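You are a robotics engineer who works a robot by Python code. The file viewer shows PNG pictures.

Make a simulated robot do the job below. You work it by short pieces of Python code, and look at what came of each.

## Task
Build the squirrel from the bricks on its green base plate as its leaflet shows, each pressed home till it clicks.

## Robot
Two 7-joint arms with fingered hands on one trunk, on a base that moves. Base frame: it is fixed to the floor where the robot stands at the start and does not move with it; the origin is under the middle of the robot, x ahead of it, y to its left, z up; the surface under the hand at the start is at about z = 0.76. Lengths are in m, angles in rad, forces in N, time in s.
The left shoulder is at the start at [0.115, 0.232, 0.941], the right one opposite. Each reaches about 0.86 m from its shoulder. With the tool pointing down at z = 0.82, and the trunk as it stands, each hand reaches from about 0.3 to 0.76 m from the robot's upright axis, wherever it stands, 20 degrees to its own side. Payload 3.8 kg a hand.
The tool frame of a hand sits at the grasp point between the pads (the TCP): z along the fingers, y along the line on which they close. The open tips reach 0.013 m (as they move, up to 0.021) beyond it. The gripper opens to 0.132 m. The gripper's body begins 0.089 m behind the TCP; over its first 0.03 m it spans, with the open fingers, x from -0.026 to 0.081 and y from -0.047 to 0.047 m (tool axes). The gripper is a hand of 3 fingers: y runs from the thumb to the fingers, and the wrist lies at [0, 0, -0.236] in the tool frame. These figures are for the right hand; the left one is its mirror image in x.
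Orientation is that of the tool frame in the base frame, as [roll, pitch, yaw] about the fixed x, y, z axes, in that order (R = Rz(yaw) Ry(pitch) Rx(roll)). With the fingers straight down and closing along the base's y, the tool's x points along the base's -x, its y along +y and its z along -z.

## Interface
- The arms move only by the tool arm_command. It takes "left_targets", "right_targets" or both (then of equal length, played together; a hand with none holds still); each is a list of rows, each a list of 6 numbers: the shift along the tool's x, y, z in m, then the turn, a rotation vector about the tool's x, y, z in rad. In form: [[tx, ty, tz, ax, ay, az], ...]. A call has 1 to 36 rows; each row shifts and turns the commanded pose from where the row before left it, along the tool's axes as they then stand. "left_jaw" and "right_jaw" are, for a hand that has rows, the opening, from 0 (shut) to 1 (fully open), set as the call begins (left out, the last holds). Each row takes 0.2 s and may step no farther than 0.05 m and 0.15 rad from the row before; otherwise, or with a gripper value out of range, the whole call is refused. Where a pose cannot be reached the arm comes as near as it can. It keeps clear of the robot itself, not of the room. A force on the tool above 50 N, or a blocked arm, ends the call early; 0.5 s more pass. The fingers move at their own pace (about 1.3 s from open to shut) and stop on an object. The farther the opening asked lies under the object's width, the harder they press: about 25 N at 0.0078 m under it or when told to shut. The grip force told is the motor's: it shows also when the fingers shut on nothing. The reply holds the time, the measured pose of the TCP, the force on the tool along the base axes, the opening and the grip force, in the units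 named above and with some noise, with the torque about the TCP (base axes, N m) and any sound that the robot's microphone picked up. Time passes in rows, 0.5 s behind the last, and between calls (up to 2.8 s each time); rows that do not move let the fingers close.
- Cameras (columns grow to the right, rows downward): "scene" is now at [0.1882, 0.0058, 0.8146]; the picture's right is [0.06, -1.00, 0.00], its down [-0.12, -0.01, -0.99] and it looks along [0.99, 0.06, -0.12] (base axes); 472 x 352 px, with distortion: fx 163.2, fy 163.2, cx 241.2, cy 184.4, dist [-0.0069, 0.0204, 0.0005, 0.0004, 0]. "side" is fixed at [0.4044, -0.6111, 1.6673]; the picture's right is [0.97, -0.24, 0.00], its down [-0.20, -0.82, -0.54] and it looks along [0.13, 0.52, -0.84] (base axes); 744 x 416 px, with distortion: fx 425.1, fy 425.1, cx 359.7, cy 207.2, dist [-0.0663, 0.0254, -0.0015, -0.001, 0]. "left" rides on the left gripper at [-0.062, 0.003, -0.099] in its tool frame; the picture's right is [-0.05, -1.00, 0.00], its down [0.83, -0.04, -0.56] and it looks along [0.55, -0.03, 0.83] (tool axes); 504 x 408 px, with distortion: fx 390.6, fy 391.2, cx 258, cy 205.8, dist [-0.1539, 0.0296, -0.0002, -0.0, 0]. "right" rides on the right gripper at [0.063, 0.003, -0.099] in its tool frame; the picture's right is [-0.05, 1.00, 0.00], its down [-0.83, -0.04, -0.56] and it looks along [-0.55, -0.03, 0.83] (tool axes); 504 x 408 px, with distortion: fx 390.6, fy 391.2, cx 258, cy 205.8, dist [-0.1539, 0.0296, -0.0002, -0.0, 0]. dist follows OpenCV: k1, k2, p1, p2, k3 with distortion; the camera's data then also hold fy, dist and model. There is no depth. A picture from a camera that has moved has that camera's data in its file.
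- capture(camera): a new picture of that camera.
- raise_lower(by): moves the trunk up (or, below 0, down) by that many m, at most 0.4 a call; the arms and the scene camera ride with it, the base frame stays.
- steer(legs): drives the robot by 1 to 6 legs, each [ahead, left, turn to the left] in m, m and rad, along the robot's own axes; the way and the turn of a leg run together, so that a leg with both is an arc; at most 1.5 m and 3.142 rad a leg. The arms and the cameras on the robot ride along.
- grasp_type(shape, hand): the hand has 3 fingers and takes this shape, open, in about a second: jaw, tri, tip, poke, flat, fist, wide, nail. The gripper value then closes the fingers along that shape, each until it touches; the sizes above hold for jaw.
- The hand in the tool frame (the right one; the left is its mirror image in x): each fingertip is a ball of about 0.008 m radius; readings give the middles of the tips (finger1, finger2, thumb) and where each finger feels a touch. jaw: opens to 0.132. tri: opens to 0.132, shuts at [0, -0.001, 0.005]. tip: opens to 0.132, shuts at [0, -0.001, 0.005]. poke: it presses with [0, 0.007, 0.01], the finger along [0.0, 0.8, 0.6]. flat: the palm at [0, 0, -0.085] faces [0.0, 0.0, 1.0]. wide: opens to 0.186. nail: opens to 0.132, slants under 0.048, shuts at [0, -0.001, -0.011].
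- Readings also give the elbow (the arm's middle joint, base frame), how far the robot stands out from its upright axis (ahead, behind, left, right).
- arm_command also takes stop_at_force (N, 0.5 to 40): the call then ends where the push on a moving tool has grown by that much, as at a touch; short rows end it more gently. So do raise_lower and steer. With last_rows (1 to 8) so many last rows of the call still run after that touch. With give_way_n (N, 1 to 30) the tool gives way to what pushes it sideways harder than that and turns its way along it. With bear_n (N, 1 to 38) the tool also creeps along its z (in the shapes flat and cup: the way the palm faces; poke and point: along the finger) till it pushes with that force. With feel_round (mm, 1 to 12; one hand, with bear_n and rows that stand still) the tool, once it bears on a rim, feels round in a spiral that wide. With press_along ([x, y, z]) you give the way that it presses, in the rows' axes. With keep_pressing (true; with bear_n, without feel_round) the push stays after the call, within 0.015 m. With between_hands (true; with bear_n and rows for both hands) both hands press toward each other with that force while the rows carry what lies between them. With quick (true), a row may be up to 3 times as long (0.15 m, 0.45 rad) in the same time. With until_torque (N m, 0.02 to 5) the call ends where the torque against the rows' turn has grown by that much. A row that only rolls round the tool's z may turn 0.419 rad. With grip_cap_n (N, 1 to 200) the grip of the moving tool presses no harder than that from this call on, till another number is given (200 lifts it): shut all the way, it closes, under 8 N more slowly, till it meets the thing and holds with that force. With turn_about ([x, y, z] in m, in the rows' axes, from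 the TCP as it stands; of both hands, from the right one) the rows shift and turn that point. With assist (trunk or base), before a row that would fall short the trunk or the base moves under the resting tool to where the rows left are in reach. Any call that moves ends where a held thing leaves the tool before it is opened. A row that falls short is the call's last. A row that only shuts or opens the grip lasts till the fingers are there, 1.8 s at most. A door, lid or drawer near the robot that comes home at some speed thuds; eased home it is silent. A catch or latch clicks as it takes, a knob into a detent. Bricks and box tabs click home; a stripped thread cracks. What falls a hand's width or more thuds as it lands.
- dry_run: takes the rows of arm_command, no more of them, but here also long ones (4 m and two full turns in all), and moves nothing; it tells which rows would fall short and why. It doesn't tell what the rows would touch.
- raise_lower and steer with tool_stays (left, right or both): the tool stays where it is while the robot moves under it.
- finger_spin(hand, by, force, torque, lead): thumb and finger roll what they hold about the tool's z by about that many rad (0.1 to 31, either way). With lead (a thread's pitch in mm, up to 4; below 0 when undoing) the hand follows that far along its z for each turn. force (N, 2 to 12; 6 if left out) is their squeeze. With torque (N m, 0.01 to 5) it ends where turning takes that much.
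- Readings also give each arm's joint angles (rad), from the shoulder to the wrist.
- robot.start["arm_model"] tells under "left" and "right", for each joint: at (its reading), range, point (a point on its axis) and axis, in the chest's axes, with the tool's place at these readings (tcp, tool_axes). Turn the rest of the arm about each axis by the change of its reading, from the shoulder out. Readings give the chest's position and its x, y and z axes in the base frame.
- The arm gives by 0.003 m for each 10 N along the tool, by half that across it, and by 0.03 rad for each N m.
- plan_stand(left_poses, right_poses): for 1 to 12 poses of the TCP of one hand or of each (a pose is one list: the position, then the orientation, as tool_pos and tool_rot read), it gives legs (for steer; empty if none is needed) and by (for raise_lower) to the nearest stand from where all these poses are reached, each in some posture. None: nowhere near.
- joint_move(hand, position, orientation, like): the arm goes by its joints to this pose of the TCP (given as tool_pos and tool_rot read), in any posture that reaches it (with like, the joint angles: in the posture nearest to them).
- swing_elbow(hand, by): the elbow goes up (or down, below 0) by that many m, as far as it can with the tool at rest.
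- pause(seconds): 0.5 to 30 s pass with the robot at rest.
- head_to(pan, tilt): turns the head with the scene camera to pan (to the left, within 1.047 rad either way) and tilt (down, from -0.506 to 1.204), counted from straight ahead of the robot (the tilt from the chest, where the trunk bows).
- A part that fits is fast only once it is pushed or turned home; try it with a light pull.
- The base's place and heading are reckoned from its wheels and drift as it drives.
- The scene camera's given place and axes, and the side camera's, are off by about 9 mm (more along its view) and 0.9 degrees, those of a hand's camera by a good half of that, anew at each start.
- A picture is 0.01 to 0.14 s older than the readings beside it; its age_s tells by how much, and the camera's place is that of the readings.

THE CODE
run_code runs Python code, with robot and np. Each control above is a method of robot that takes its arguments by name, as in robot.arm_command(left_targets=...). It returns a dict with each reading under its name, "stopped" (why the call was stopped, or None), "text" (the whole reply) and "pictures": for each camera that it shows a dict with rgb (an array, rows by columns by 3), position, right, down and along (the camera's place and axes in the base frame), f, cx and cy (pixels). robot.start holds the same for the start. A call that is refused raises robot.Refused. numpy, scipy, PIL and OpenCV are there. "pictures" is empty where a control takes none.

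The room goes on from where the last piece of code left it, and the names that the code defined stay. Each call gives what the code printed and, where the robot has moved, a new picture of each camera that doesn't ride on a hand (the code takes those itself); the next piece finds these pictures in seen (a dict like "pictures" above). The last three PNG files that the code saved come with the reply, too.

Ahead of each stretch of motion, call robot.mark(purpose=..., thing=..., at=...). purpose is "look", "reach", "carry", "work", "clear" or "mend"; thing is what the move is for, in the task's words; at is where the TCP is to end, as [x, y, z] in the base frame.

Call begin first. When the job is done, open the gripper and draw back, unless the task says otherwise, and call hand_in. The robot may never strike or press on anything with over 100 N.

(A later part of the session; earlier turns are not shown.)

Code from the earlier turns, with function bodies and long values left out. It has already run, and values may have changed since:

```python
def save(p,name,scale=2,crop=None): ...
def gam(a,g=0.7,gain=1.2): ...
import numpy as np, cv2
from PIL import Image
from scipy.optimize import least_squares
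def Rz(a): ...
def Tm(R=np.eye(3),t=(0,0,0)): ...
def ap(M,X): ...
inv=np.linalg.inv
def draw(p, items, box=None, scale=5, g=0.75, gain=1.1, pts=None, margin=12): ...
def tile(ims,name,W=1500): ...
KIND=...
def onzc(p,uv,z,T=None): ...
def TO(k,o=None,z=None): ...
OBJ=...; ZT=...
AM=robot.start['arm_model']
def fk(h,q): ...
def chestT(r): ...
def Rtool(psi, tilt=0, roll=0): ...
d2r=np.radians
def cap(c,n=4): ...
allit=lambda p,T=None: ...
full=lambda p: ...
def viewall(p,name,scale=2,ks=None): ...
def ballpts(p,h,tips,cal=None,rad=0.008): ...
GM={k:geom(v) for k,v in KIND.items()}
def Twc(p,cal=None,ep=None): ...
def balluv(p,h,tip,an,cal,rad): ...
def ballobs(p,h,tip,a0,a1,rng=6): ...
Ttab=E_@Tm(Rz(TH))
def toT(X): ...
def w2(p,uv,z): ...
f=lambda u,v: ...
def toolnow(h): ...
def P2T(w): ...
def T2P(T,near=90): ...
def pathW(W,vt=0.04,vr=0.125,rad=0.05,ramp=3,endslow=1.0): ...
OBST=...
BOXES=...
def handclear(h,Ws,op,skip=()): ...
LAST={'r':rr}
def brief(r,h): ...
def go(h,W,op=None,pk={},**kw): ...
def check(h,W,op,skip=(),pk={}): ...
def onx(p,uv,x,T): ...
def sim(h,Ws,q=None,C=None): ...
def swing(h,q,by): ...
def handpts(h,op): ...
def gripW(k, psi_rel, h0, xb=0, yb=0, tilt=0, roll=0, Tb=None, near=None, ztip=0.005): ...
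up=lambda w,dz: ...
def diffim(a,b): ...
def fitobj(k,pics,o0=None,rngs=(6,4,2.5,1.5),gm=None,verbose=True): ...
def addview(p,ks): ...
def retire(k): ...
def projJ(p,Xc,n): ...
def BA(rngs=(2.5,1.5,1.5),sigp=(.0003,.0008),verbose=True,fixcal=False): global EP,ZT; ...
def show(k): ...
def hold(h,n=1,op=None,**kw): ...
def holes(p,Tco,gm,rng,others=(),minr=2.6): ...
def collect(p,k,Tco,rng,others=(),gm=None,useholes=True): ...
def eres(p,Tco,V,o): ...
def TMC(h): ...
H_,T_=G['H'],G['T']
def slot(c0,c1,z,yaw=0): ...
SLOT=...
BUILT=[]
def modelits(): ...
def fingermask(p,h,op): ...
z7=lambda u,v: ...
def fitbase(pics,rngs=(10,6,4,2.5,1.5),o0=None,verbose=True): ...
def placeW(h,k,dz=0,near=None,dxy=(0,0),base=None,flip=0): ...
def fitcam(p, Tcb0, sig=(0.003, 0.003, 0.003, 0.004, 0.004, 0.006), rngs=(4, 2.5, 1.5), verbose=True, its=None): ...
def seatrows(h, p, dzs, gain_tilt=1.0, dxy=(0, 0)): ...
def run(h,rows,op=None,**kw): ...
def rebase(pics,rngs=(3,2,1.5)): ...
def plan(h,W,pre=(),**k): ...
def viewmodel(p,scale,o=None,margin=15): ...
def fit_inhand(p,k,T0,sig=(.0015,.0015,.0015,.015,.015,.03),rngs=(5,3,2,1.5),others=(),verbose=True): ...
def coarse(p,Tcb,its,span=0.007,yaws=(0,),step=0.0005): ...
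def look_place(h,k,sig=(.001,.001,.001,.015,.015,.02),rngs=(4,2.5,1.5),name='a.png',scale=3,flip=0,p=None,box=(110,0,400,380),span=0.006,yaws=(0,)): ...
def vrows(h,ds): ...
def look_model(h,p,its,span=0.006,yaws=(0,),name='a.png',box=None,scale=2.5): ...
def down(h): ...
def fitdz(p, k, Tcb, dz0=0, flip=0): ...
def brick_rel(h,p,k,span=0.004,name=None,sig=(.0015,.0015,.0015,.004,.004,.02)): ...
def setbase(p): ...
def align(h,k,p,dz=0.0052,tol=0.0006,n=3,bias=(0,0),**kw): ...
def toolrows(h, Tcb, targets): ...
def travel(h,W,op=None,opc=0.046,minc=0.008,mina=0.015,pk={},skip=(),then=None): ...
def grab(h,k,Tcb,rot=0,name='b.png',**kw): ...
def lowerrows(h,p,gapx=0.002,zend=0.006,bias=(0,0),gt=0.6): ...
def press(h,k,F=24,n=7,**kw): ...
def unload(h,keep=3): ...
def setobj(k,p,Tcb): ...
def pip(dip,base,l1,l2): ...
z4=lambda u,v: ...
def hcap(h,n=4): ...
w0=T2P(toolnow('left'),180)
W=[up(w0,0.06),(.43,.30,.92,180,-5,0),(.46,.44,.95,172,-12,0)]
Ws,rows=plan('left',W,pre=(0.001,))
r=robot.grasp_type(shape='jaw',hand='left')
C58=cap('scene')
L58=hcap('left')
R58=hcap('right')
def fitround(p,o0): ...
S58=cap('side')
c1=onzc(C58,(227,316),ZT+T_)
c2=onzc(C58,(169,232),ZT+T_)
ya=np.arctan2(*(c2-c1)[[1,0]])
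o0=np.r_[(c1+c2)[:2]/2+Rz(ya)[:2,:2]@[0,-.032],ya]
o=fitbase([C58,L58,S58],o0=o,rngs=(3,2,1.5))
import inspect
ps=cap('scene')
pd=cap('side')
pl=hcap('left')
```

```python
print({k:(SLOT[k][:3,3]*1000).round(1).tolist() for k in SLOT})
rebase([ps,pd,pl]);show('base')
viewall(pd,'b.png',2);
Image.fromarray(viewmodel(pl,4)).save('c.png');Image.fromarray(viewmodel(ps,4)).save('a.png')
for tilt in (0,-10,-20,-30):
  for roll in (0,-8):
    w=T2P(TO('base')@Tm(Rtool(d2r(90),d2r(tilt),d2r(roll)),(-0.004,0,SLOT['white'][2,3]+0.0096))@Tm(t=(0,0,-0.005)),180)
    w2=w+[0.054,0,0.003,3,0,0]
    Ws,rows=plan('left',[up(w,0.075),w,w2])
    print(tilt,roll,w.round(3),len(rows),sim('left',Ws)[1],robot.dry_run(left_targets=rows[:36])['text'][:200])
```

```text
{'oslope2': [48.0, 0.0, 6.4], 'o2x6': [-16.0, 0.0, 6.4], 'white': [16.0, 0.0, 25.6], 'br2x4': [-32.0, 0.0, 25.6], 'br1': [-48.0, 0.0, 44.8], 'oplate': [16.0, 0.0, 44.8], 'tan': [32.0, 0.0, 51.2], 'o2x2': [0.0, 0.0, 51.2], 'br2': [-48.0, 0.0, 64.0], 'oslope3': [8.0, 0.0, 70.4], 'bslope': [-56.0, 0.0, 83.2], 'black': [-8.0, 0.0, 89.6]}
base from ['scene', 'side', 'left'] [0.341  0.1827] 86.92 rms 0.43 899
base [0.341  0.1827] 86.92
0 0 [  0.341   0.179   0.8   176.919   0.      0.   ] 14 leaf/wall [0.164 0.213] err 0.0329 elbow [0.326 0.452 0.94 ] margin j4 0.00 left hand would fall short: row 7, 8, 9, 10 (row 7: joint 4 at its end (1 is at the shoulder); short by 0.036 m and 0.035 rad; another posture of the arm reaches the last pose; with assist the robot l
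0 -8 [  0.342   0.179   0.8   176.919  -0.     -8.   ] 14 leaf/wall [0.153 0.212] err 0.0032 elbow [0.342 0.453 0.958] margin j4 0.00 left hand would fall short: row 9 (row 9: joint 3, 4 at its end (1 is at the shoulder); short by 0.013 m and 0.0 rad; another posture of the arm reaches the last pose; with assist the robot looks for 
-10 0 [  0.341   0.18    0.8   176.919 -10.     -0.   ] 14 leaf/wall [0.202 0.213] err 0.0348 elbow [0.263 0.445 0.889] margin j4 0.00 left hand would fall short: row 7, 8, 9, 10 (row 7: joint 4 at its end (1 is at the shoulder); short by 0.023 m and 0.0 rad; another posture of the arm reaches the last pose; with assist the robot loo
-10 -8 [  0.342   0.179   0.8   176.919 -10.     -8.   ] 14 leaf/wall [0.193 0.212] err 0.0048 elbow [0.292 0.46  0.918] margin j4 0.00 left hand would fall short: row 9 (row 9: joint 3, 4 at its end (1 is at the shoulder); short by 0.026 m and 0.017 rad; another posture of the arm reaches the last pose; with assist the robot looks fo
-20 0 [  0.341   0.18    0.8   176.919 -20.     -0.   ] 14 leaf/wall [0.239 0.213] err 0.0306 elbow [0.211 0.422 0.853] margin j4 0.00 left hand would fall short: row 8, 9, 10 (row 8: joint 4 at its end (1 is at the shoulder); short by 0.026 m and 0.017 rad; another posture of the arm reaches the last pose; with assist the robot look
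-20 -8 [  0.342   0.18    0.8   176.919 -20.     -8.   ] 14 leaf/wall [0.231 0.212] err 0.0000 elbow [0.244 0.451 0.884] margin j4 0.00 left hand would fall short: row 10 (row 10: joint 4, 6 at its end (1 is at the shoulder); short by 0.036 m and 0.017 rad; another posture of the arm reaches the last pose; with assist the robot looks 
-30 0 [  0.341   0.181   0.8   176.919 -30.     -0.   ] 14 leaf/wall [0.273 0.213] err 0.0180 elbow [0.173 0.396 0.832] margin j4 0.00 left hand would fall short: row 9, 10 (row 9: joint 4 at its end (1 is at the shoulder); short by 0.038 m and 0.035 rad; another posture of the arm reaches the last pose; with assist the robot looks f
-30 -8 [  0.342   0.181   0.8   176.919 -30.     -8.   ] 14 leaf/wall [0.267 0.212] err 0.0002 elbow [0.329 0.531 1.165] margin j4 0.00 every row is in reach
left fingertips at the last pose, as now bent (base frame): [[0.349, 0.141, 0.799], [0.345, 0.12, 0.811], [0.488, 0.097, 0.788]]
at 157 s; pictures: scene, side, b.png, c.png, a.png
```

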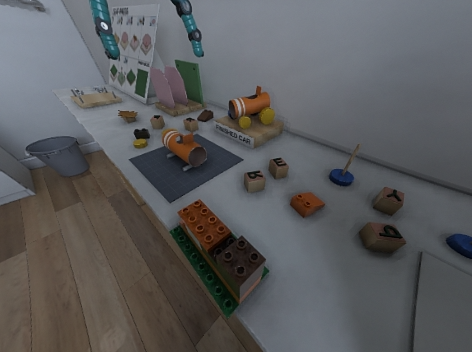

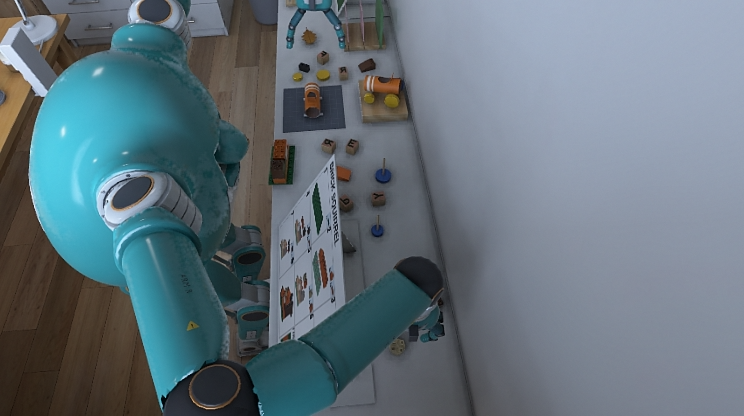

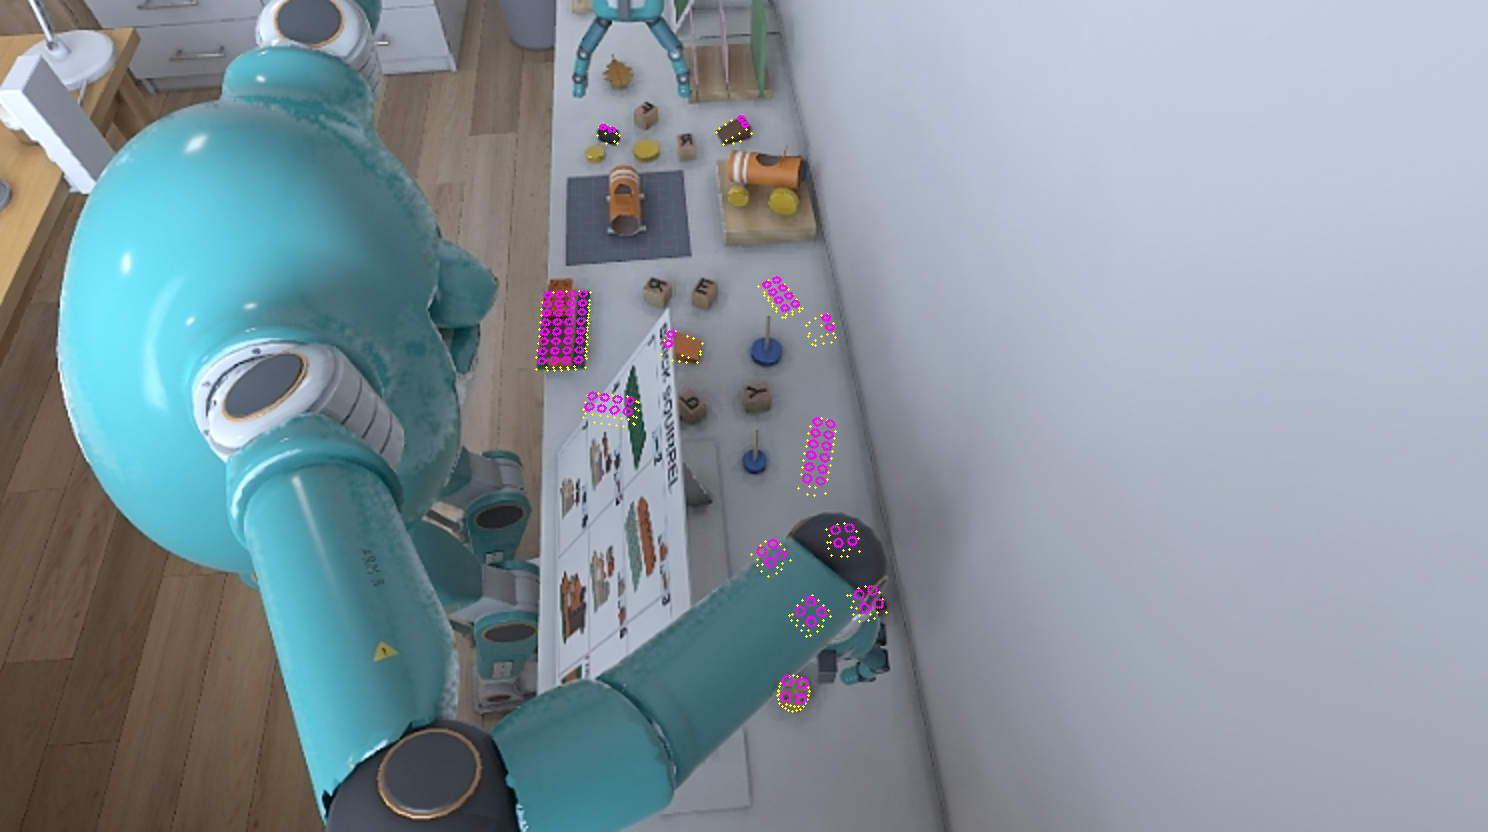

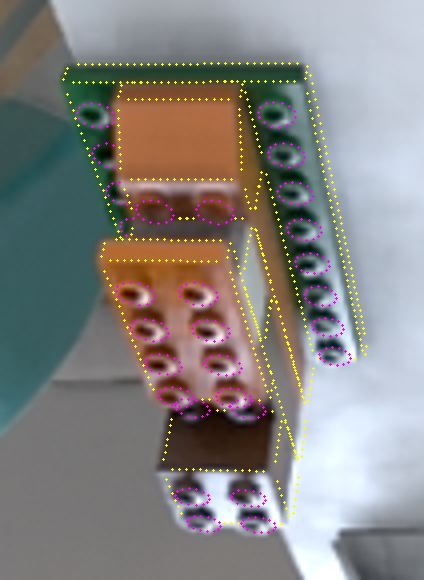

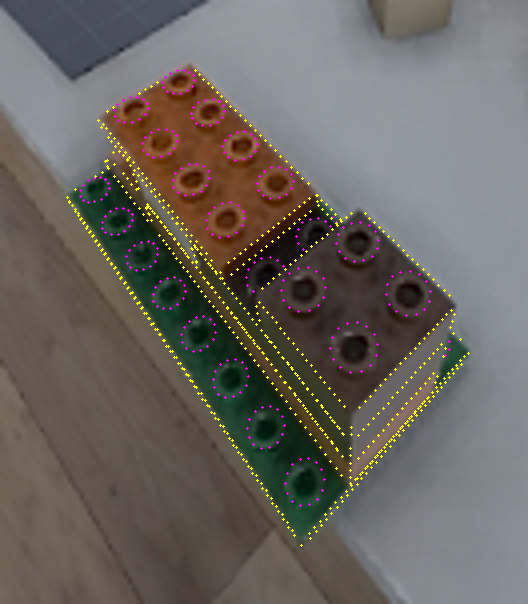

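```python
C=chestT(LAST['r']);q=np.array(LAST['r']['left_joint angles']);Pw=ap(inv(Ttab)@C,fk('left',q)[1]);print(Pw.round(3));print(np.array(AM['left']['range']).T)
for tilt in (-10,-20,-30):
  for roll in (-12,-16,-20):
    w=T2P(TO('base')@Tm(Rtool(d2r(90),d2r(tilt),d2r(roll)),(-0.004,0,SLOT['white'][2,3]+0.0096))@Tm(t=(0,0,-0.005)),180)
    w2=w+[0.064,0,0.00,3,0,0]
    Ws,rows=plan('left',[up(w,0.06)+[0.01,0.02,0,0,0,0],w,w2])
    print(tilt,roll,w.round(3),len(rows),sim('left',Ws)[1],robot.dry_run(left_targets=rows[:36])['text'][:110].split('\n')[0])
print()
for u in (0.395,0.41,0.42):
  for tilt in (0,-8):
    w=np.array([u,0.18-0.05,0.76+0.083+0.017,180,tilt,0]);Ws,rows=plan('left',[up(w,0.04),w])
    print(u,tilt,sim('left',Ws)[1],robot.dry_run(left_targets=rows[:36])['text'][:110].split('\n')[0])
```

```text
[[0.134 0.196 1.127]
 [0.151 0.261 1.142]
 [0.152 0.354 1.169]
 [0.183 0.572 1.227]
 [0.282 0.564 1.216]
 [0.467 0.49  1.179]
 [0.465 0.479 1.125]]
[[-1.15192 -0.40143 -2.56563  0.03491 -2.86234 -2.00713 -3.00197]
 [ 2.96706  2.56563  2.56563  2.51327  2.86234  2.00713  3.00197]]
-10 -12 [  0.342   0.179   0.8   176.919 -10.    -12.   ] 13 leaf/wall [0.187 0.212] err 0.0000 elbow [0.381 0.488 1.136] margin j4 0.04 every row is in reach
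-10 -16 [  0.342   0.179   0.8   176.919 -10.    -16.   ] 13 leaf/wall [0.185 0.205] err 0.0000 elbow [0.386 0.483 1.135] margin j4 0.10 every row is in reach
-10 -20 [  0.343   0.179   0.8   176.919 -10.    -20.   ] 13 leaf/wall [0.183 0.189] err 0.0000 elbow [0.391 0.478 1.132] margin j4 0.16 every row is in reach
-20 -12 [  0.342   0.18    0.8   176.919 -20.    -12.   ] 13 leaf/wall [0.226 0.212] err 0.0000 elbow [0.353 0.514 1.137] margin j4 0.06 every row is in reach
-20 -16 [  0.342   0.18    0.8   176.919 -20.    -16.   ] 13 leaf/wall [0.224 0.205] err 0.0000 elbow [0.36  0.508 1.134] margin j4 0.12 every row is in reach
-20 -20 [  0.343   0.18    0.8   176.919 -20.    -20.   ] 13 leaf/wall [0.221 0.189] err 0.0000 elbow [0.368 0.502 1.13 ] margin j4 0.18 every row is in reach
-30 -12 [  0.342   0.181   0.8   176.919 -30.    -12.   ] 13 leaf/wall [0.263 0.211] err 0.0000 elbow [0.329 0.532 1.135] margin j4 0.10 every row is in reach
-30 -16 [  0.342   0.181   0.8   176.919 -30.    -16.   ] 13 leaf/wall [0.26  0.205] err 0.0000 elbow [0.338 0.526 1.13 ] margin j4 0.15 every row is in reach
-30 -20 [  0.343   0.181   0.799 176.919 -30.    -20.   ] 13 leaf/wall [0.256 0.189] err 0.0000 elbow [0.346 0.519 1.126] margin j4 0.21 every row is in reach

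0.395 0 leaf/wall [0.138 0.212] err 0.0000 elbow [0.433 0.415 1.177] margin j4 0.05 every row is in reach
0.395 -8 leaf/wall [0.164 0.212] err 0.0000 elbow [0.411 0.451 1.173] margin j4 0.04 every row is in reach
0.41 0 leaf/wall [0.131 0.211] err 0.0000 elbow [0.433 0.417 1.178] margin j4 0.09 every row is in reach
0.41 -8 leaf/wall [0.157 0.211] err 0.0000 elbow [0.411 0.451 1.174] margin j4 0.08 every row is in reach
0.42 0 leaf/wall [0.127 0.211] err 0.0000 elbow [0.432 0.417 1.179] margin j4 0.12 every row is in reach
0.42 -8 leaf/wall [0.154 0.211] err 0.0000 elbow [0.411 0.451 1.175] margin j4 0.11 every row is in reach
at 157 s; pictures: scene, side
```

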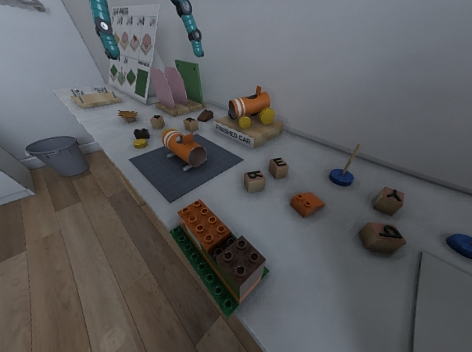

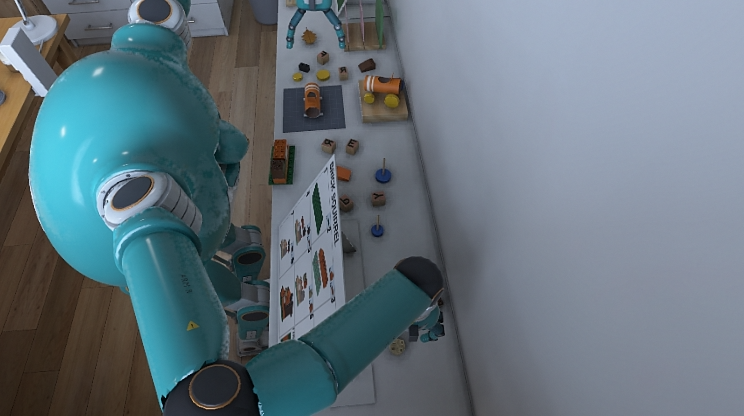

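```python
def mendW(Tb=None):
    Tb=TO('base') if Tb is None else Tb
    return T2P(Tb@Tm(Rtool(d2r(90),d2r(-10),d2r(-13)),(-0.006,0,0.0358))@Tm(t=(0,0,-0.005)),180)
w=mendW();wh=up(w,0.062)+[0.013,0.008,0,0,0,0]
robot.mark(purpose='mend',thing='green base plate with the half-built squirrel',at=[round(float(x),3) for x in P2T(w)[:3,3]])
r=travel('left',[wh],op=0.054,opc=0.09,then=w)
p=hcap('left');Tcb,o=look_model('left',p,modelits(),name='a.png',scale=2)
print('tips in plate',(ap(inv(TMC('left')@Tcb),LAST['r']['left_fingertips'])*1000).round(1).tolist())
```

```text
11 rows {'carC': 0.062, 'R': 0.066, 'oslope3': 0.091, 'carB': 0.092} leaf/wall [0.194 0.211] err 0.0000 elbow [0.376 0.494 1.133] margin j4 0.07 | every row is in reach
t=159.3 stop=None pose=[0.3558, 0.1829, 0.8633, 176.8297, -10.0268, -12.8682] F=[0.1, 0.0, 0.0] Tq=[0.0, 0.01, 0.0] open=0.0536 grip=0.2
  elbow=[0.367 0.501 1.186] armclear=[0.206 0.266] q=[1.84, 1.183, -1.616, 2.45, -1.424, 1.126, 1.344] chest=[0.1457, -0.0007, 1.1299]
  | left joints allow a turn about the tool's z of: [4.363, -2.094]
coarse [-1.5 -0.5  0. ]
cam fit [ 1.   0.1 -2.8 -0.8 -7.5  6.3] rms 0.26 947 sd [0.24 0.49 0.24 2.72 1.2  1.25]
base [0.342  0.1827] 86.39
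tips in plate [[12.5, 22.7, 102.7], [-11.2, 20.2, 106.8], [-1.9, -48.0, 90.9]]
at 159 s; pictures: scene, side, a.png
```

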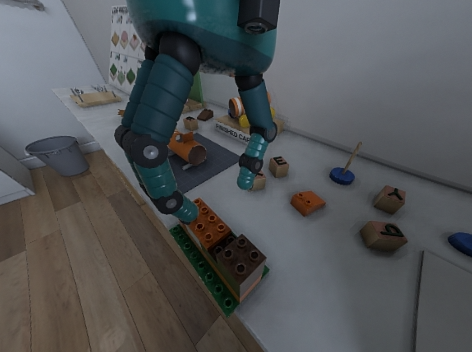

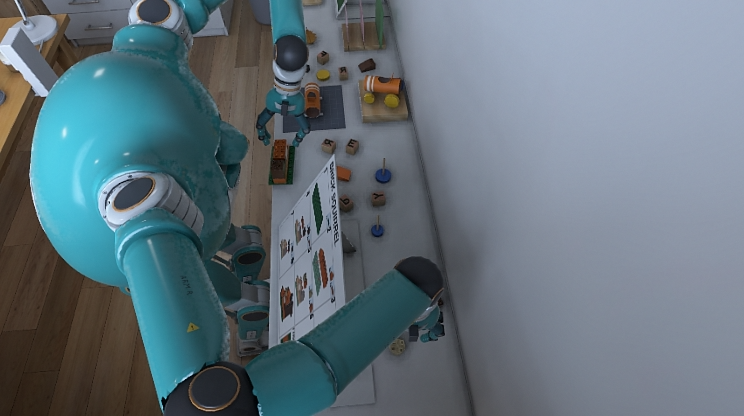

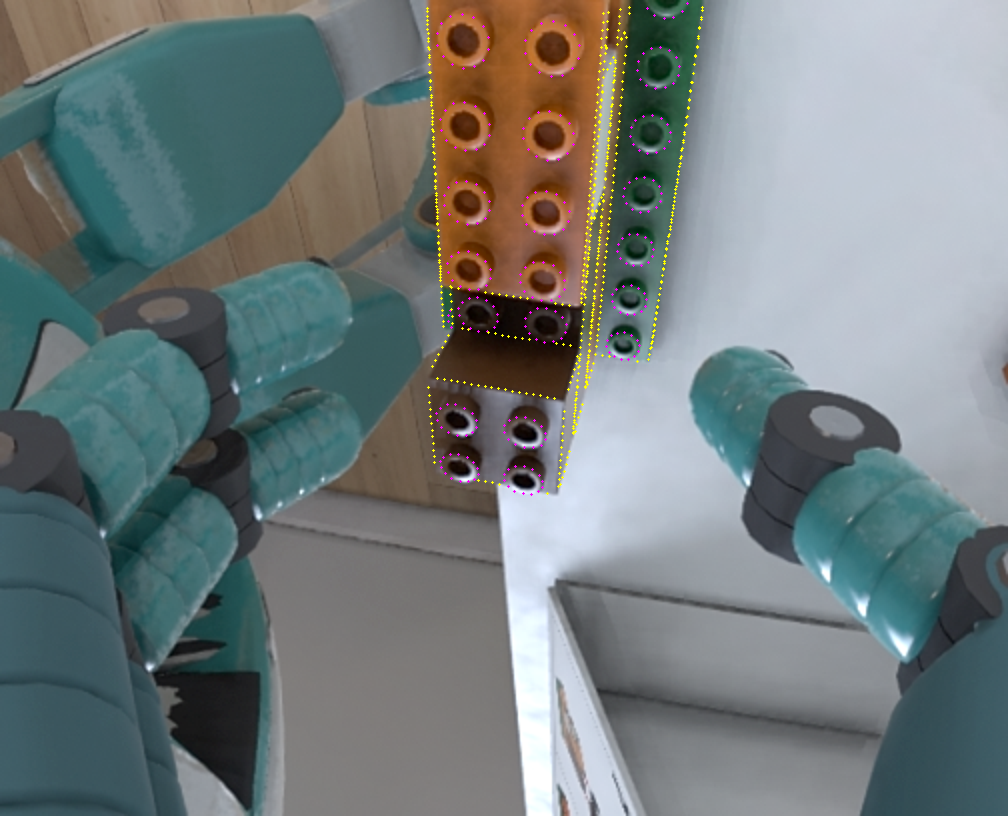

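```python
setbase(p);w=mendW()
r=travel('left',[up(w,0.036)+[0.002,0.002,0,0,0,0],w],opc=0.054,pk=dict(endslow=True) if 'endslow' in inspect.signature(pathW).parameters and False else {})
p=hcap('left');Tcb,o=look_model('left',p,modelits(),name='a.png',scale=2)
print('tips in plate',(ap(inv(TMC('left')@Tcb),LAST['r']['left_fingertips'])*1000).round(1).tolist())
```

```text
base [0.342  0.1827] 86.39
5 rows {'R': 0.061, 'oslope3': 0.08, 'carC': 0.082, 'E': 0.11} leaf/wall [0.193 0.268] err 0.0000 elbow [0.382 0.49  1.141] margin j4 0.05 | every row is in reach
t=160.8 stop=None pose=[0.3428, 0.1798, 0.7943, 176.3713, -10.0268, -13.0974] F=[-0.4, -1.1, -0.3] Tq=[-0.05, 0.02, -0.02] open=0.0537 grip=0.1
  elbow=[0.377 0.493 1.138] armclear=[0.194 0.279] q=[1.682, 1.087, -1.719, 2.41, -1.676, 1.054, 1.401] chest=[0.1439, -0.0017, 1.1338]
  | left joints allow a turn about the tool's z of: [4.363, -1.571]
coarse [ 1.  -1.5  0. ]
cam fit [-0.2 -0.5 -0.1 -4.1  0.2 -2.3] rms 0.28 1080 sd [0.12 0.15 0.09 1.35 1.01 0.77]
base [0.3434 0.1835] 86.55
tips in plate [[9.0, 36.6, 35.1], [-14.7, 34.5, 39.2], [-6.1, -33.8, 23.3]]
at 161 s; pictures: scene, side, a.png
```

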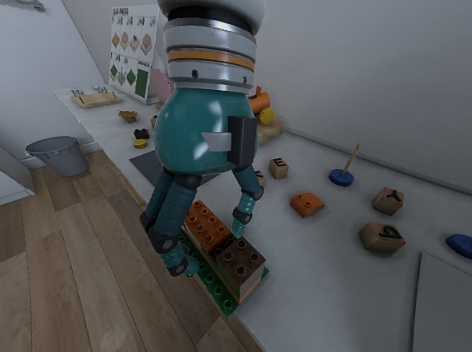

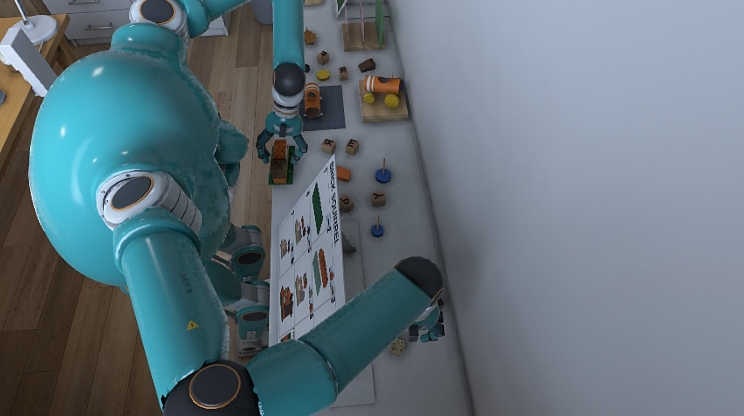

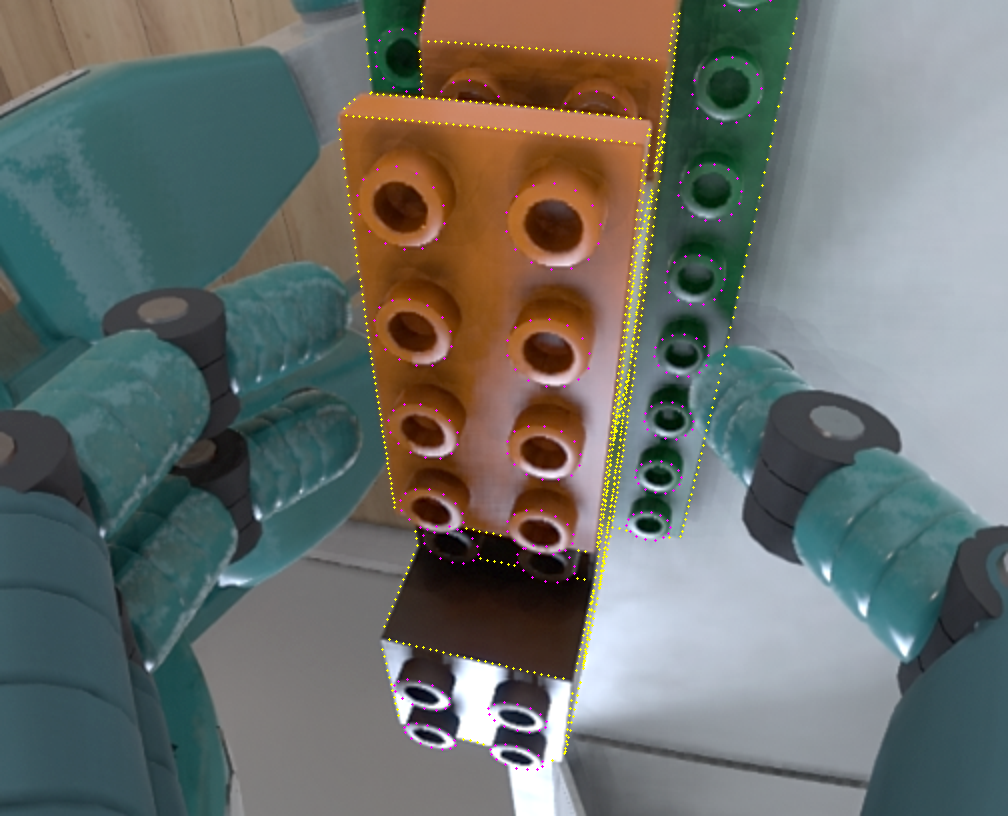

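```python
setbase(p)
r=run('left',vrows('left',[0.002])+[[0]*6]*2,op=0.0295)
p=hcap('left');Tcb,o=look_model('left',p,modelits(),name='a.png',scale=2)
print('tips in plate',(ap(inv(TMC('left')@Tcb),LAST['r']['left_fingertips'])*1000).round(1).tolist())
print(r['text'])
```

```text
base [0.3434 0.1835] 86.55
t=161.8 stop=None pose=[0.3422, 0.1808, 0.7976, 176.3713, -10.0268, -12.9828] F=[-0.5, 0.6, -0.1] Tq=[0.0, -0.03, -0.01] open=0.0327 grip=11.4
  elbow=[0.376 0.494 1.142] armclear=[0.195 0.28 ] q=[1.686, 1.093, -1.716, 2.416, -1.669, 1.058, 1.401] chest=[0.1438, -0.0016, 1.1338]
  | left_mean force: [-0.03, -0.13, -0.09]
  | left_touch: [[-0.0123, 0.0172, 0.0025], [0.0111, 0.017, 0.0038], [-0.0003, -0.0169, 0.0052]]
  | right_mean force: [0.38, 0.07, -0.03]
  | left joints allow a turn about the tool's z of: [4.363, -1.571]
coarse [-1.5  1.5  0. ]
cam fit [ 0.6 -0.1 -1.5 -3.8 -7.5  0.9] rms 0.3 931 sd [0.15 0.18 0.1  1.53 1.17 0.82]
base [0.3416 0.1827] 86.28
tips in plate [[8.8, 23.4, 35.9], [-14.7, 23.8, 39.8], [-4.0, -22.1, 29.9]]
time_s: 161.8
left_tool_pos: [0.3665, 0.1253, 0.7976]
left_tool_rot: [2.915, -0.175, -1.792]
left_force: [-0.5, 0.6, -0.1]
left_mean force: [-0.03, -0.13, -0.09]
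left_torque: [0.0, -0.03, -0.01]
left_opening: 0.0327
left_gripper_force: 11.4
left_shape: jaw
left_fingertips: [[-0.0117, 0.0235, 0.0048], [0.0121, 0.0238, 0.005], [-0.0001, -0.0227, 0.0026]]
left_touch: [[-0.0123, 0.0172, 0.0025], [0.0111, 0.017, 0.0038], [-0.0003, -0.0169, 0.0052]]
left_joint angles: [1.686, 1.093, -1.716, 2.416, -1.669, 1.058, 1.401]
left_elbow: [0.4496, 0.4295, 1.1416]
right_tool_pos: [0.5379, -0.4155, 0.8838]
right_tool_rot: [3.106, 0.007, 1.332]
right_force: [0.1, 0.1, 0.7]
right_mean force: [0.38, 0.07, -0.03]
right_torque: [-0.01, -0.02, 0.02]
right_opening: 0.0462
right_gripper_force: 0.0
right_shape: jaw
right_fingertips: [[0.0124, 0.0306, 0.0053], [-0.0119, 0.0313, 0.0051], [0.0003, -0.0318, 0.0042]]
right_joint angles: [2.128, 1.758, -2.075, 1.998, 1.696, -1.134, 0.81]
right_elbow: [0.2819, -0.5304, 1.2362]
left joints allow a turn about the tool's z of: [4.363, -1.571]
trunk travel left (down, up): [-0.429, 0.052]
robot x, y, heading: [0.1226, -0.0003, -0.009]
stands out: [0.483, 0.28, 0.503, 0.607]
chest position: [0.1438, -0.0016, 1.1338]
chest axes: [[0.9443, -0.0026, -0.329], [0.0027, 1.0, 0.0], [0.329, -0.0009, 0.9443]]
head pan, tilt: [0.599, 0.75]
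at 162 s; pictures: scene, side, a.png
```

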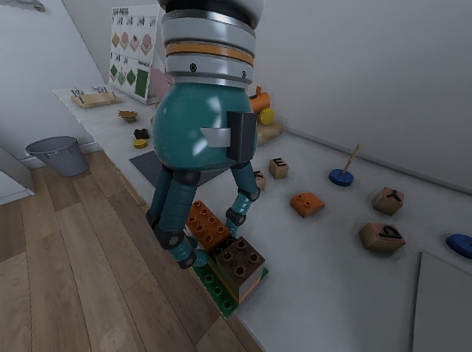

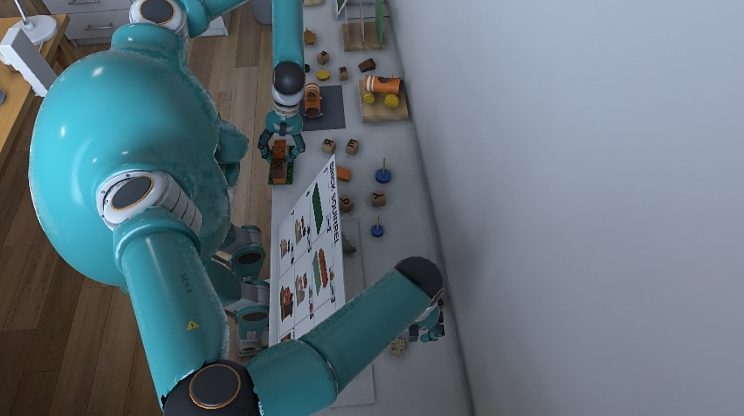

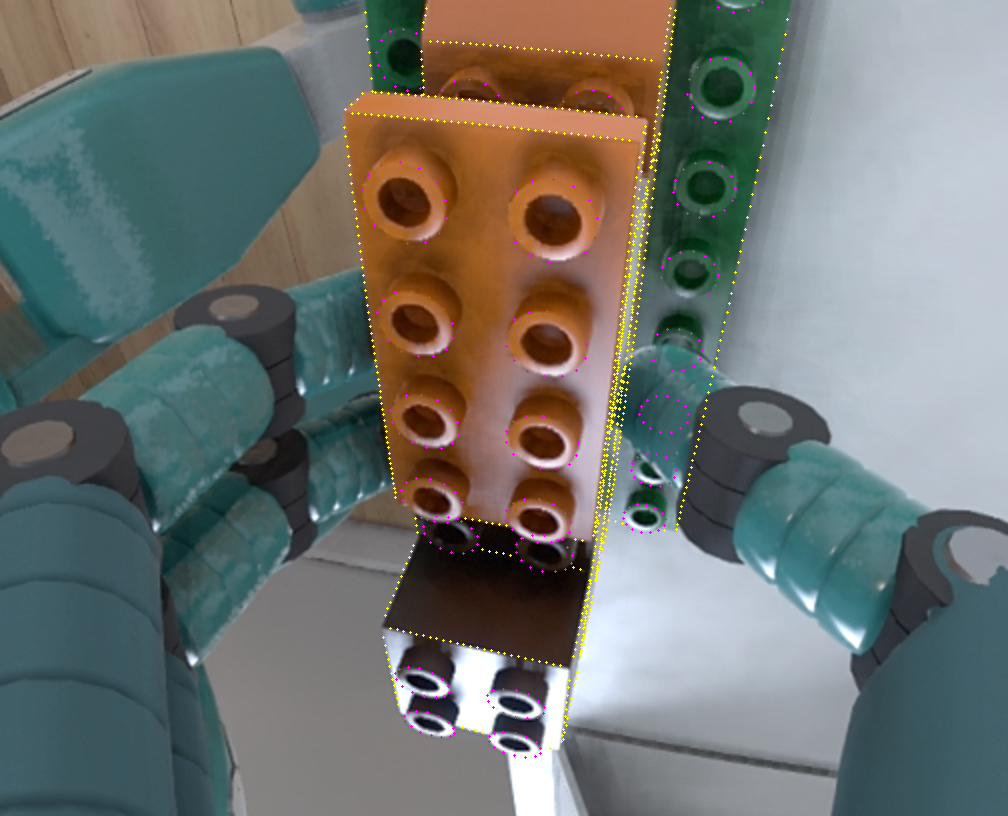

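```python
setbase(p);w0=T2P(toolnow('left'),177);w1=w0+[0.064,-0.002,0.0,3.5,0,0]
robot.mark(purpose='mend',thing='green base plate with the half-built squirrel',at=[round(float(x),3) for x in P2T(w1)[:3,3]])
Tprev=Tcb
r=travel('left',[(w0+w1)/2+[0,0,0.002,0,0,0],w1],opc=0.054,pk=dict(vt=0.02,ramp=2))
p=hcap('left');Tw=Twc(p)@Tprev;retire('base');OBJ['base']=np.r_[Tw[:2,3],np.arctan2(Tw[1,0],Tw[0,0])]
Tcb,o=look_model('left',p,modelits(),name='a.png',scale=2);print('z',(Twc(p)@Tcb)[2,3],r['text'][:300])
print('tips in plate',(ap(inv(TMC('left')@Tcb),LAST['r']['left_fingertips'])*1000).round(1).tolist())
```

```text
base [0.3416 0.1827] 86.28
6 rows {'R': 0.022, 'oslope3': 0.031, 'E': 0.055, 'carC': 0.071} leaf/wall [0.185 0.217] err 0.0000 elbow [0.386 0.482 1.145] margin j4 0.11 | every row is in reach
t=163.6 stop=None pose=[0.407, 0.1774, 0.7996, 180.0382, -10.0841, -13.0974] F=[0.6, -0.1, 0.2] Tq=[-0.01, -0.02, 0.02] open=0.0302 grip=3.2
  elbow=[0.386 0.481 1.147] armclear=[0.185 0.216] q=[1.71, 1.056, -1.674, 2.204, -1.517, 1.065, 1.262] chest=[0.1445, -0.0007, 1.135]
  | left_touch: [[-0.0113, 0.0165, 0.004], [0.0125, 0.0172, 0.0049], [0.0002, -0.0162, 0.0055]]
  | left joints allow a turn about the tool's z of: [4.189, -1.745]
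coarse [-0.5 -0.5  0. ]
cam fit [  4.6   1.5  -1.9   7.3 -37.5 -15.2] rms 0.34 998 sd [0.14 0.17 0.1  1.44 1.1  0.85]
base [0.4059 0.1808] 89.07
z 0.7620329592929123 time_s: 163.6
left_tool_pos: [0.4299, 0.1118, 0.7996]
left_tool_rot: [2.913, -0.176, -1.728]
left_force: [0.6, -0.1, 0.2]
left_torque: [-0.01, -0.02, 0.02]
left_opening: 0.0302
left_gripper_force: 3.2
left_shape: jaw
left_fingertips: [[-0.0117, 0.0235, 0.0048], [0.012, 0.0228, 0.005], [-0.0007, -0.0
tips in plate [[8.1, 24.1, 35.3], [-15.2, 23.2, 39.2], [-3.6, -21.9, 29.3]]
at 164 s; pictures: scene, side, a.png
```

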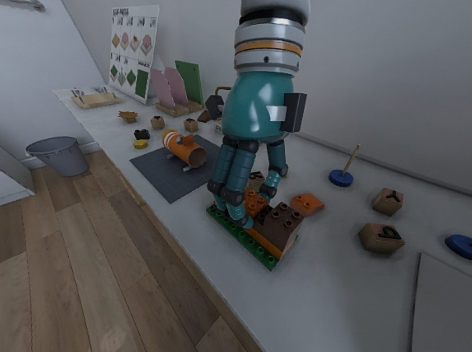

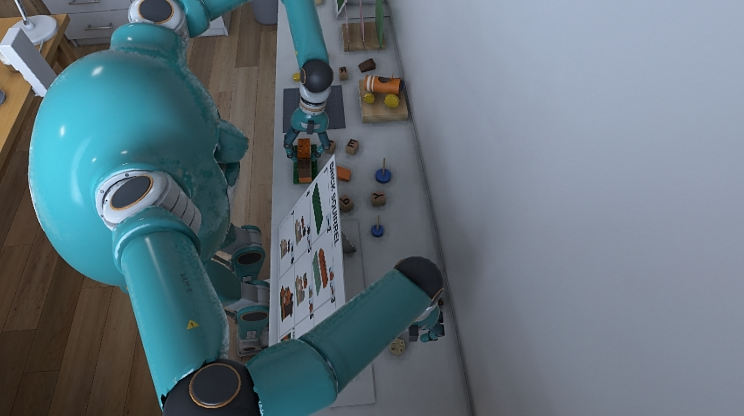

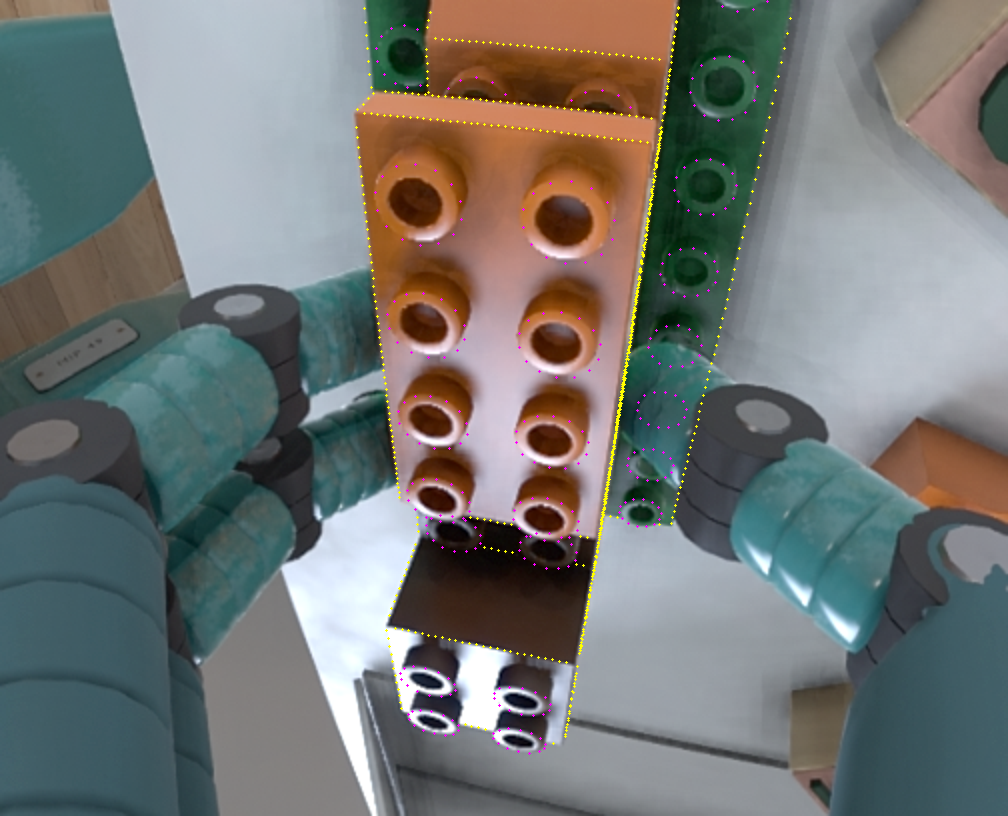

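```python
setbase(p)
robot.mark(purpose='clear',thing='green base plate with the half-built squirrel',at=[round(float(x),3) for x in P2T(up(w1,0.07))[:3,3]])
r=run('left',vrows('left',[-0.0012])+[[0]*6],op=0.052)
p=hcap('left');Tcb,o=look_model('left',p,modelits(),name='a.png',scale=2);print('z',(Twc(p)@Tcb)[2,3],r['text'][:100])
print('tips in plate',(ap(inv(TMC('left')@Tcb),LAST['r']['left_fingertips'])*1000).round(1).tolist());setbase(p)
for k in ('bslope','black','oslope3','tan'): show(k)
print({k:KIND[k] for k in ('bslope','black','oslope3','tan')})
print(GM['bslope']['V']*1000, GM['black']['V']*1000)
```

```text
base [0.4059 0.1808] 89.07
t=164.5 stop=None pose=[0.4059, 0.1776, 0.7965, 180.0382, -10.0841, -13.0974] F=[0.6, 0.1, 0.4] Tq=[-0.01, 0.01, -0.03] open=0.044 grip=0.1
  elbow=[0.387 0.483 1.143] armclear=[0.184 0.217] q=[1.707, 1.052, -1.676, 2.203, -1.522, 1.063, 1.264] chest=[0.1445, -0.0007, 1.135]
  | left joints allow a turn about the tool's z of: [4.189, -1.745]
coarse [-1.  0.  0.]
cam fit [-0.2 -0.6 -0.5 -6.4  4.8 -7. ] rms 0.31 1089 sd [0.12 0.16 0.1  1.39 0.97 0.79]
base [0.4063 0.1798] 89.62
z 0.7605154062888896 time_s: 164.5
left_tool_pos: [0.4289, 0.1121, 0.7965]
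left_tool_rot: [2.913, -0.176, -1.728]
left_fo
tips in plate [[9.2, 30.4, 35.4], [-14.4, 29.1, 41.0], [-4.1, -30.3, 26.4]]
base [0.4063 0.1798] 89.62
bslope [0.6062 0.555 ] -163.29
black [0.4076 0.5635] -121.14
oslope3 [0.4977 0.1342] -16.64
tan [ 0.5841 -0.3233] -14.29
{'bslope': ('slope', 3, 2), 'black': ('brick', 1, 2), 'oslope3': ('slope', 3, 2), 'tan': ('round', 2, 2)}
[[-23.9 -15.9   0. ]
 [ 23.9 -15.9   0. ]
 [ 23.9 -15.9   6. ]
 [ -8.  -15.9  19.2]
 [-23.9 -15.9  19.2]
 [-23.9  15.9   0. ]
 [ 23.9  15.9   0. ]
 [ 23.9  15.9   6. ]
 [ -8.   15.9  19.2]
 [-23.9  15.9  19.2]] [[ -7.9 -15.9   0. ]
 [  7.9 -15.9   0. ]
 [  7.9 -15.9  19.2]
 [ -7.9 -15.9  19.2]
 [ -7.9  15.9   0. ]
 [  7.9  15.9   0. ]
 [  7.9  15.9  19.2]
 [ -7.9  15.9  19.2]]
at 165 s; pictures: scene, side, a.png
```

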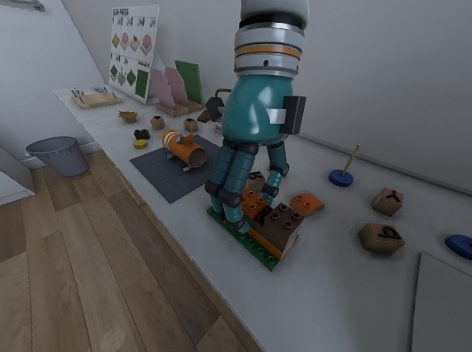

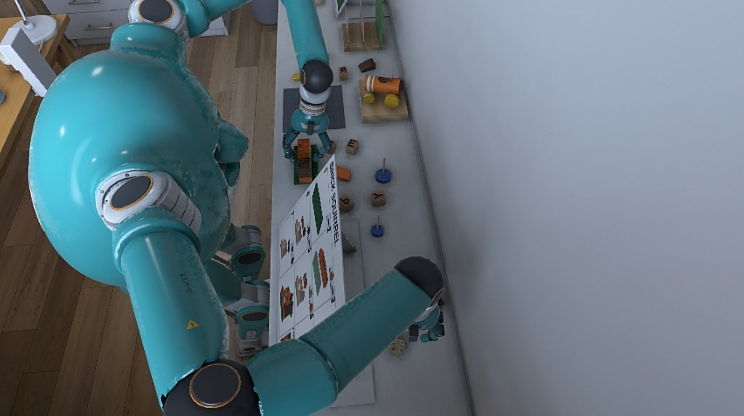

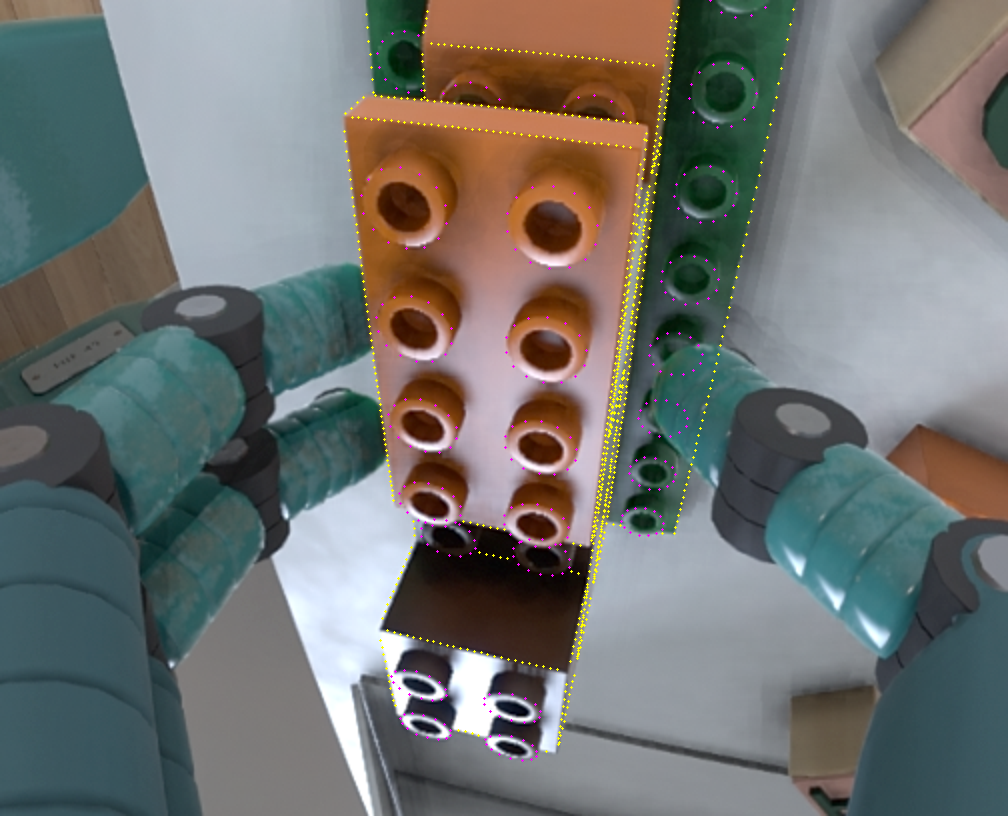

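```python
w0=T2P(toolnow('left'),180)
wb=gripW('bslope',-90,0.012,xb=-0.0085,roll=-2,near=105,ztip=0.004);print(wb.round(3))
W=[up(w0,0.11)+[0.004,0,0,0,3,4],[0.47,0.42,0.94,140,0,-2],[0.56,0.55,0.92,112,0,-2],up(wb,0.075)]
Ws,rows=plan('left',W);print(len(rows),handclear('left',Ws,0.05),sim('left',list(Ws)+[wb])[1],handclear('left',[up(wb,0.03),wb],0.046,skip=('bslope',)))
print(Ws[:6].round(3));print(robot.dry_run(left_targets=rows)['text'][:200])
print(OBST,BOXES)
```

```text
[  0.614   0.557   0.776 106.707  -0.     -2.   ]
18 {'wall': 0.009, 'rack': 0.019, 'R': 0.025, 'oslope3': 0.034} leaf/wall [0.184 0.06 ] err 0.0000 elbow [0.343 0.523 1.129] margin j4 0.20 {'wall': 0.009, 'rack': 0.019, 'stand': 0.042, 'fincar': 0.057}
[[ 4.07000e-01  1.77000e-01  8.04000e-01  1.80081e+02 -9.85400e+00
  -1.28390e+01]
 [ 4.08000e-01  1.77000e-01  8.23000e-01  1.80081e+02 -9.32400e+00
  -1.21310e+01]
 [ 4.09000e-01  1.77000e-01  8.56000e-01  1.80081e+02 -8.43900e+00
  -1.09520e+01]
 [ 4.13000e-01  1.87000e-01  8.93000e-01  1.78548e+02 -7.19600e+00
  -9.38200e+00]
 [ 4.21000e-01  2.18000e-01  9.12000e-01  1.73357e+02 -5.86200e+00
  -7.90100e+00]
 [ 4.30000e-01  2.56000e-01  9.18000e-01  1.67169e+02 -4.76600e+00
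  -6.79600e+00]]
every row is in reach
left fingertips at the last pose, as now bent (base frame): [[0.702, 0.488, 0.846], [0.678, 0.484, 0.847], [0.698, 0.422, 0.846]]
{'b': (0.502, 0.039, 0.022, 0.792), 'Y': (0.585, 0.045, 0.022, 0.792), 'E': (0.534, 0.219, 0.022, 0.792), 'R': (0.47, 0.228, 0.022, 0.792), 'top1': (0.607, 0.119, 0.021, 0.772), 'stick1': (0.607, 0.119, 0.003, 0.838), 'top2': (0.573, -0.043, 0.016, 0.772), 'stick2': (0.573, -0.043, 0.003, 0.838), 'R2': (0.529, 0.518, 0.022, 0.792), 'F': (0.47, 0.599, 0.022, 0.792), 'y1': (0.467, 0.525, 0.022, 0.772), 'y2': (0.386, 0.525, 0.016, 0.772), 'carA': (0.427, 0.425, 0.033, 0.812), 'carB': (0.43, 0.39, 0.03, 0.812), 'carC': (0.431, 0.355, 0.033, 0.828)} {'stand': ((0.571, 0.312, 0.76), (0.717, 0.464, 0.783)), 'fincar': ((0.58, 0.345, 0.76), (0.7, 0.44, 0.87)), 'rack': ((0.541, 0.637, 0.76), (0.68, 0.8, 0.89)), 'strut1': ((0.4, -0.095, 0.76), (0.52, -0.087, 0.87)), 'strut2': ((0.4, -0.344, 0.76), (0.52, -0.336, 0.87))}
at 165 s; pictures: scene, side
```

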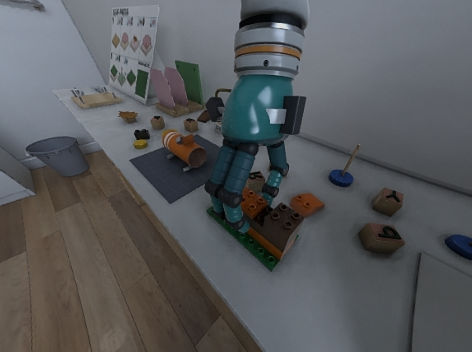

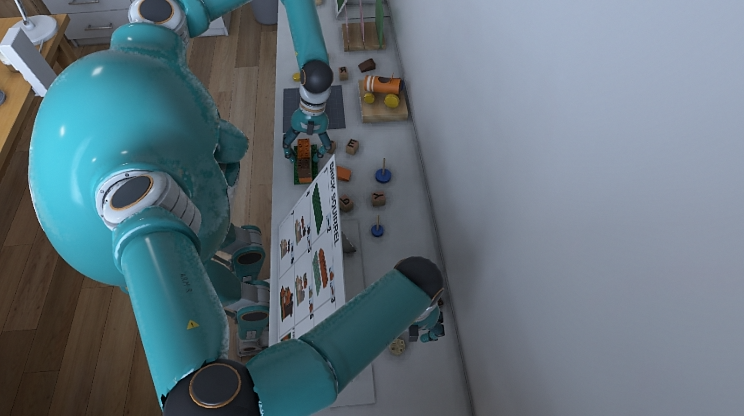

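```python
wb=gripW('bslope',-90,0.012,xb=-0.0085,tilt=4,roll=-2,near=105,ztip=0.004)
W=[up(w0,0.11)+[0.004,0,0,0,3,4],[0.47,0.42,0.94,140,0,-2],[0.585,0.55,0.905,108,4,-2]]
robot.mark(purpose='clear',thing='green base plate with the half-built squirrel',at=[round(float(x),3) for x in P2T(np.array(W[-1],float))[:3,3]])
r=travel('left',W,opc=0.052,then=wb)
ps=cap('scene');pd=cap('side');o=fitbase([ps,pd],rngs=(4,3,2,1.5));Image.fromarray(viewmodel(ps,4,o)).save('a.png')
pl=hcap('left');viewall(pl,'b.png',2,ks=['bslope','black'])
pr=hcap('right');viewall(pr,'c.png',2,ks=['tan','o2x2','br2'])
```

```text
17 rows {'R': 0.025, 'oslope3': 0.033, 'rack': 0.043, 'wall': 0.047} leaf/wall [0.184 0.076] err 0.0000 elbow [0.329 0.532 1.137] margin j4 0.20 | every row is in reach
t=168.3 stop=None pose=[0.5851, 0.5483, 0.9062, 107.9601, 3.8961, -1.9247] F=[0.1, 0.3, 0.9] Tq=[0.02, 0.0, 0.02] open=0.0514 grip=0.2
  elbow=[0.278 0.554 1.197] armclear=[0.391 0.105] q=[1.744, 1.497, -1.545, 1.456, -1.403, 1.312, -1.082] chest=[0.1449, 0.0003, 1.1325]
  | left joints allow a turn about the tool's z of: [1.92, -4.014]
base from ['scene', 'side'] [0.4047 0.1795] 89.81 rms 0.32 431
at 168 s; pictures: scene, side, a.png, b.png, c.png
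```

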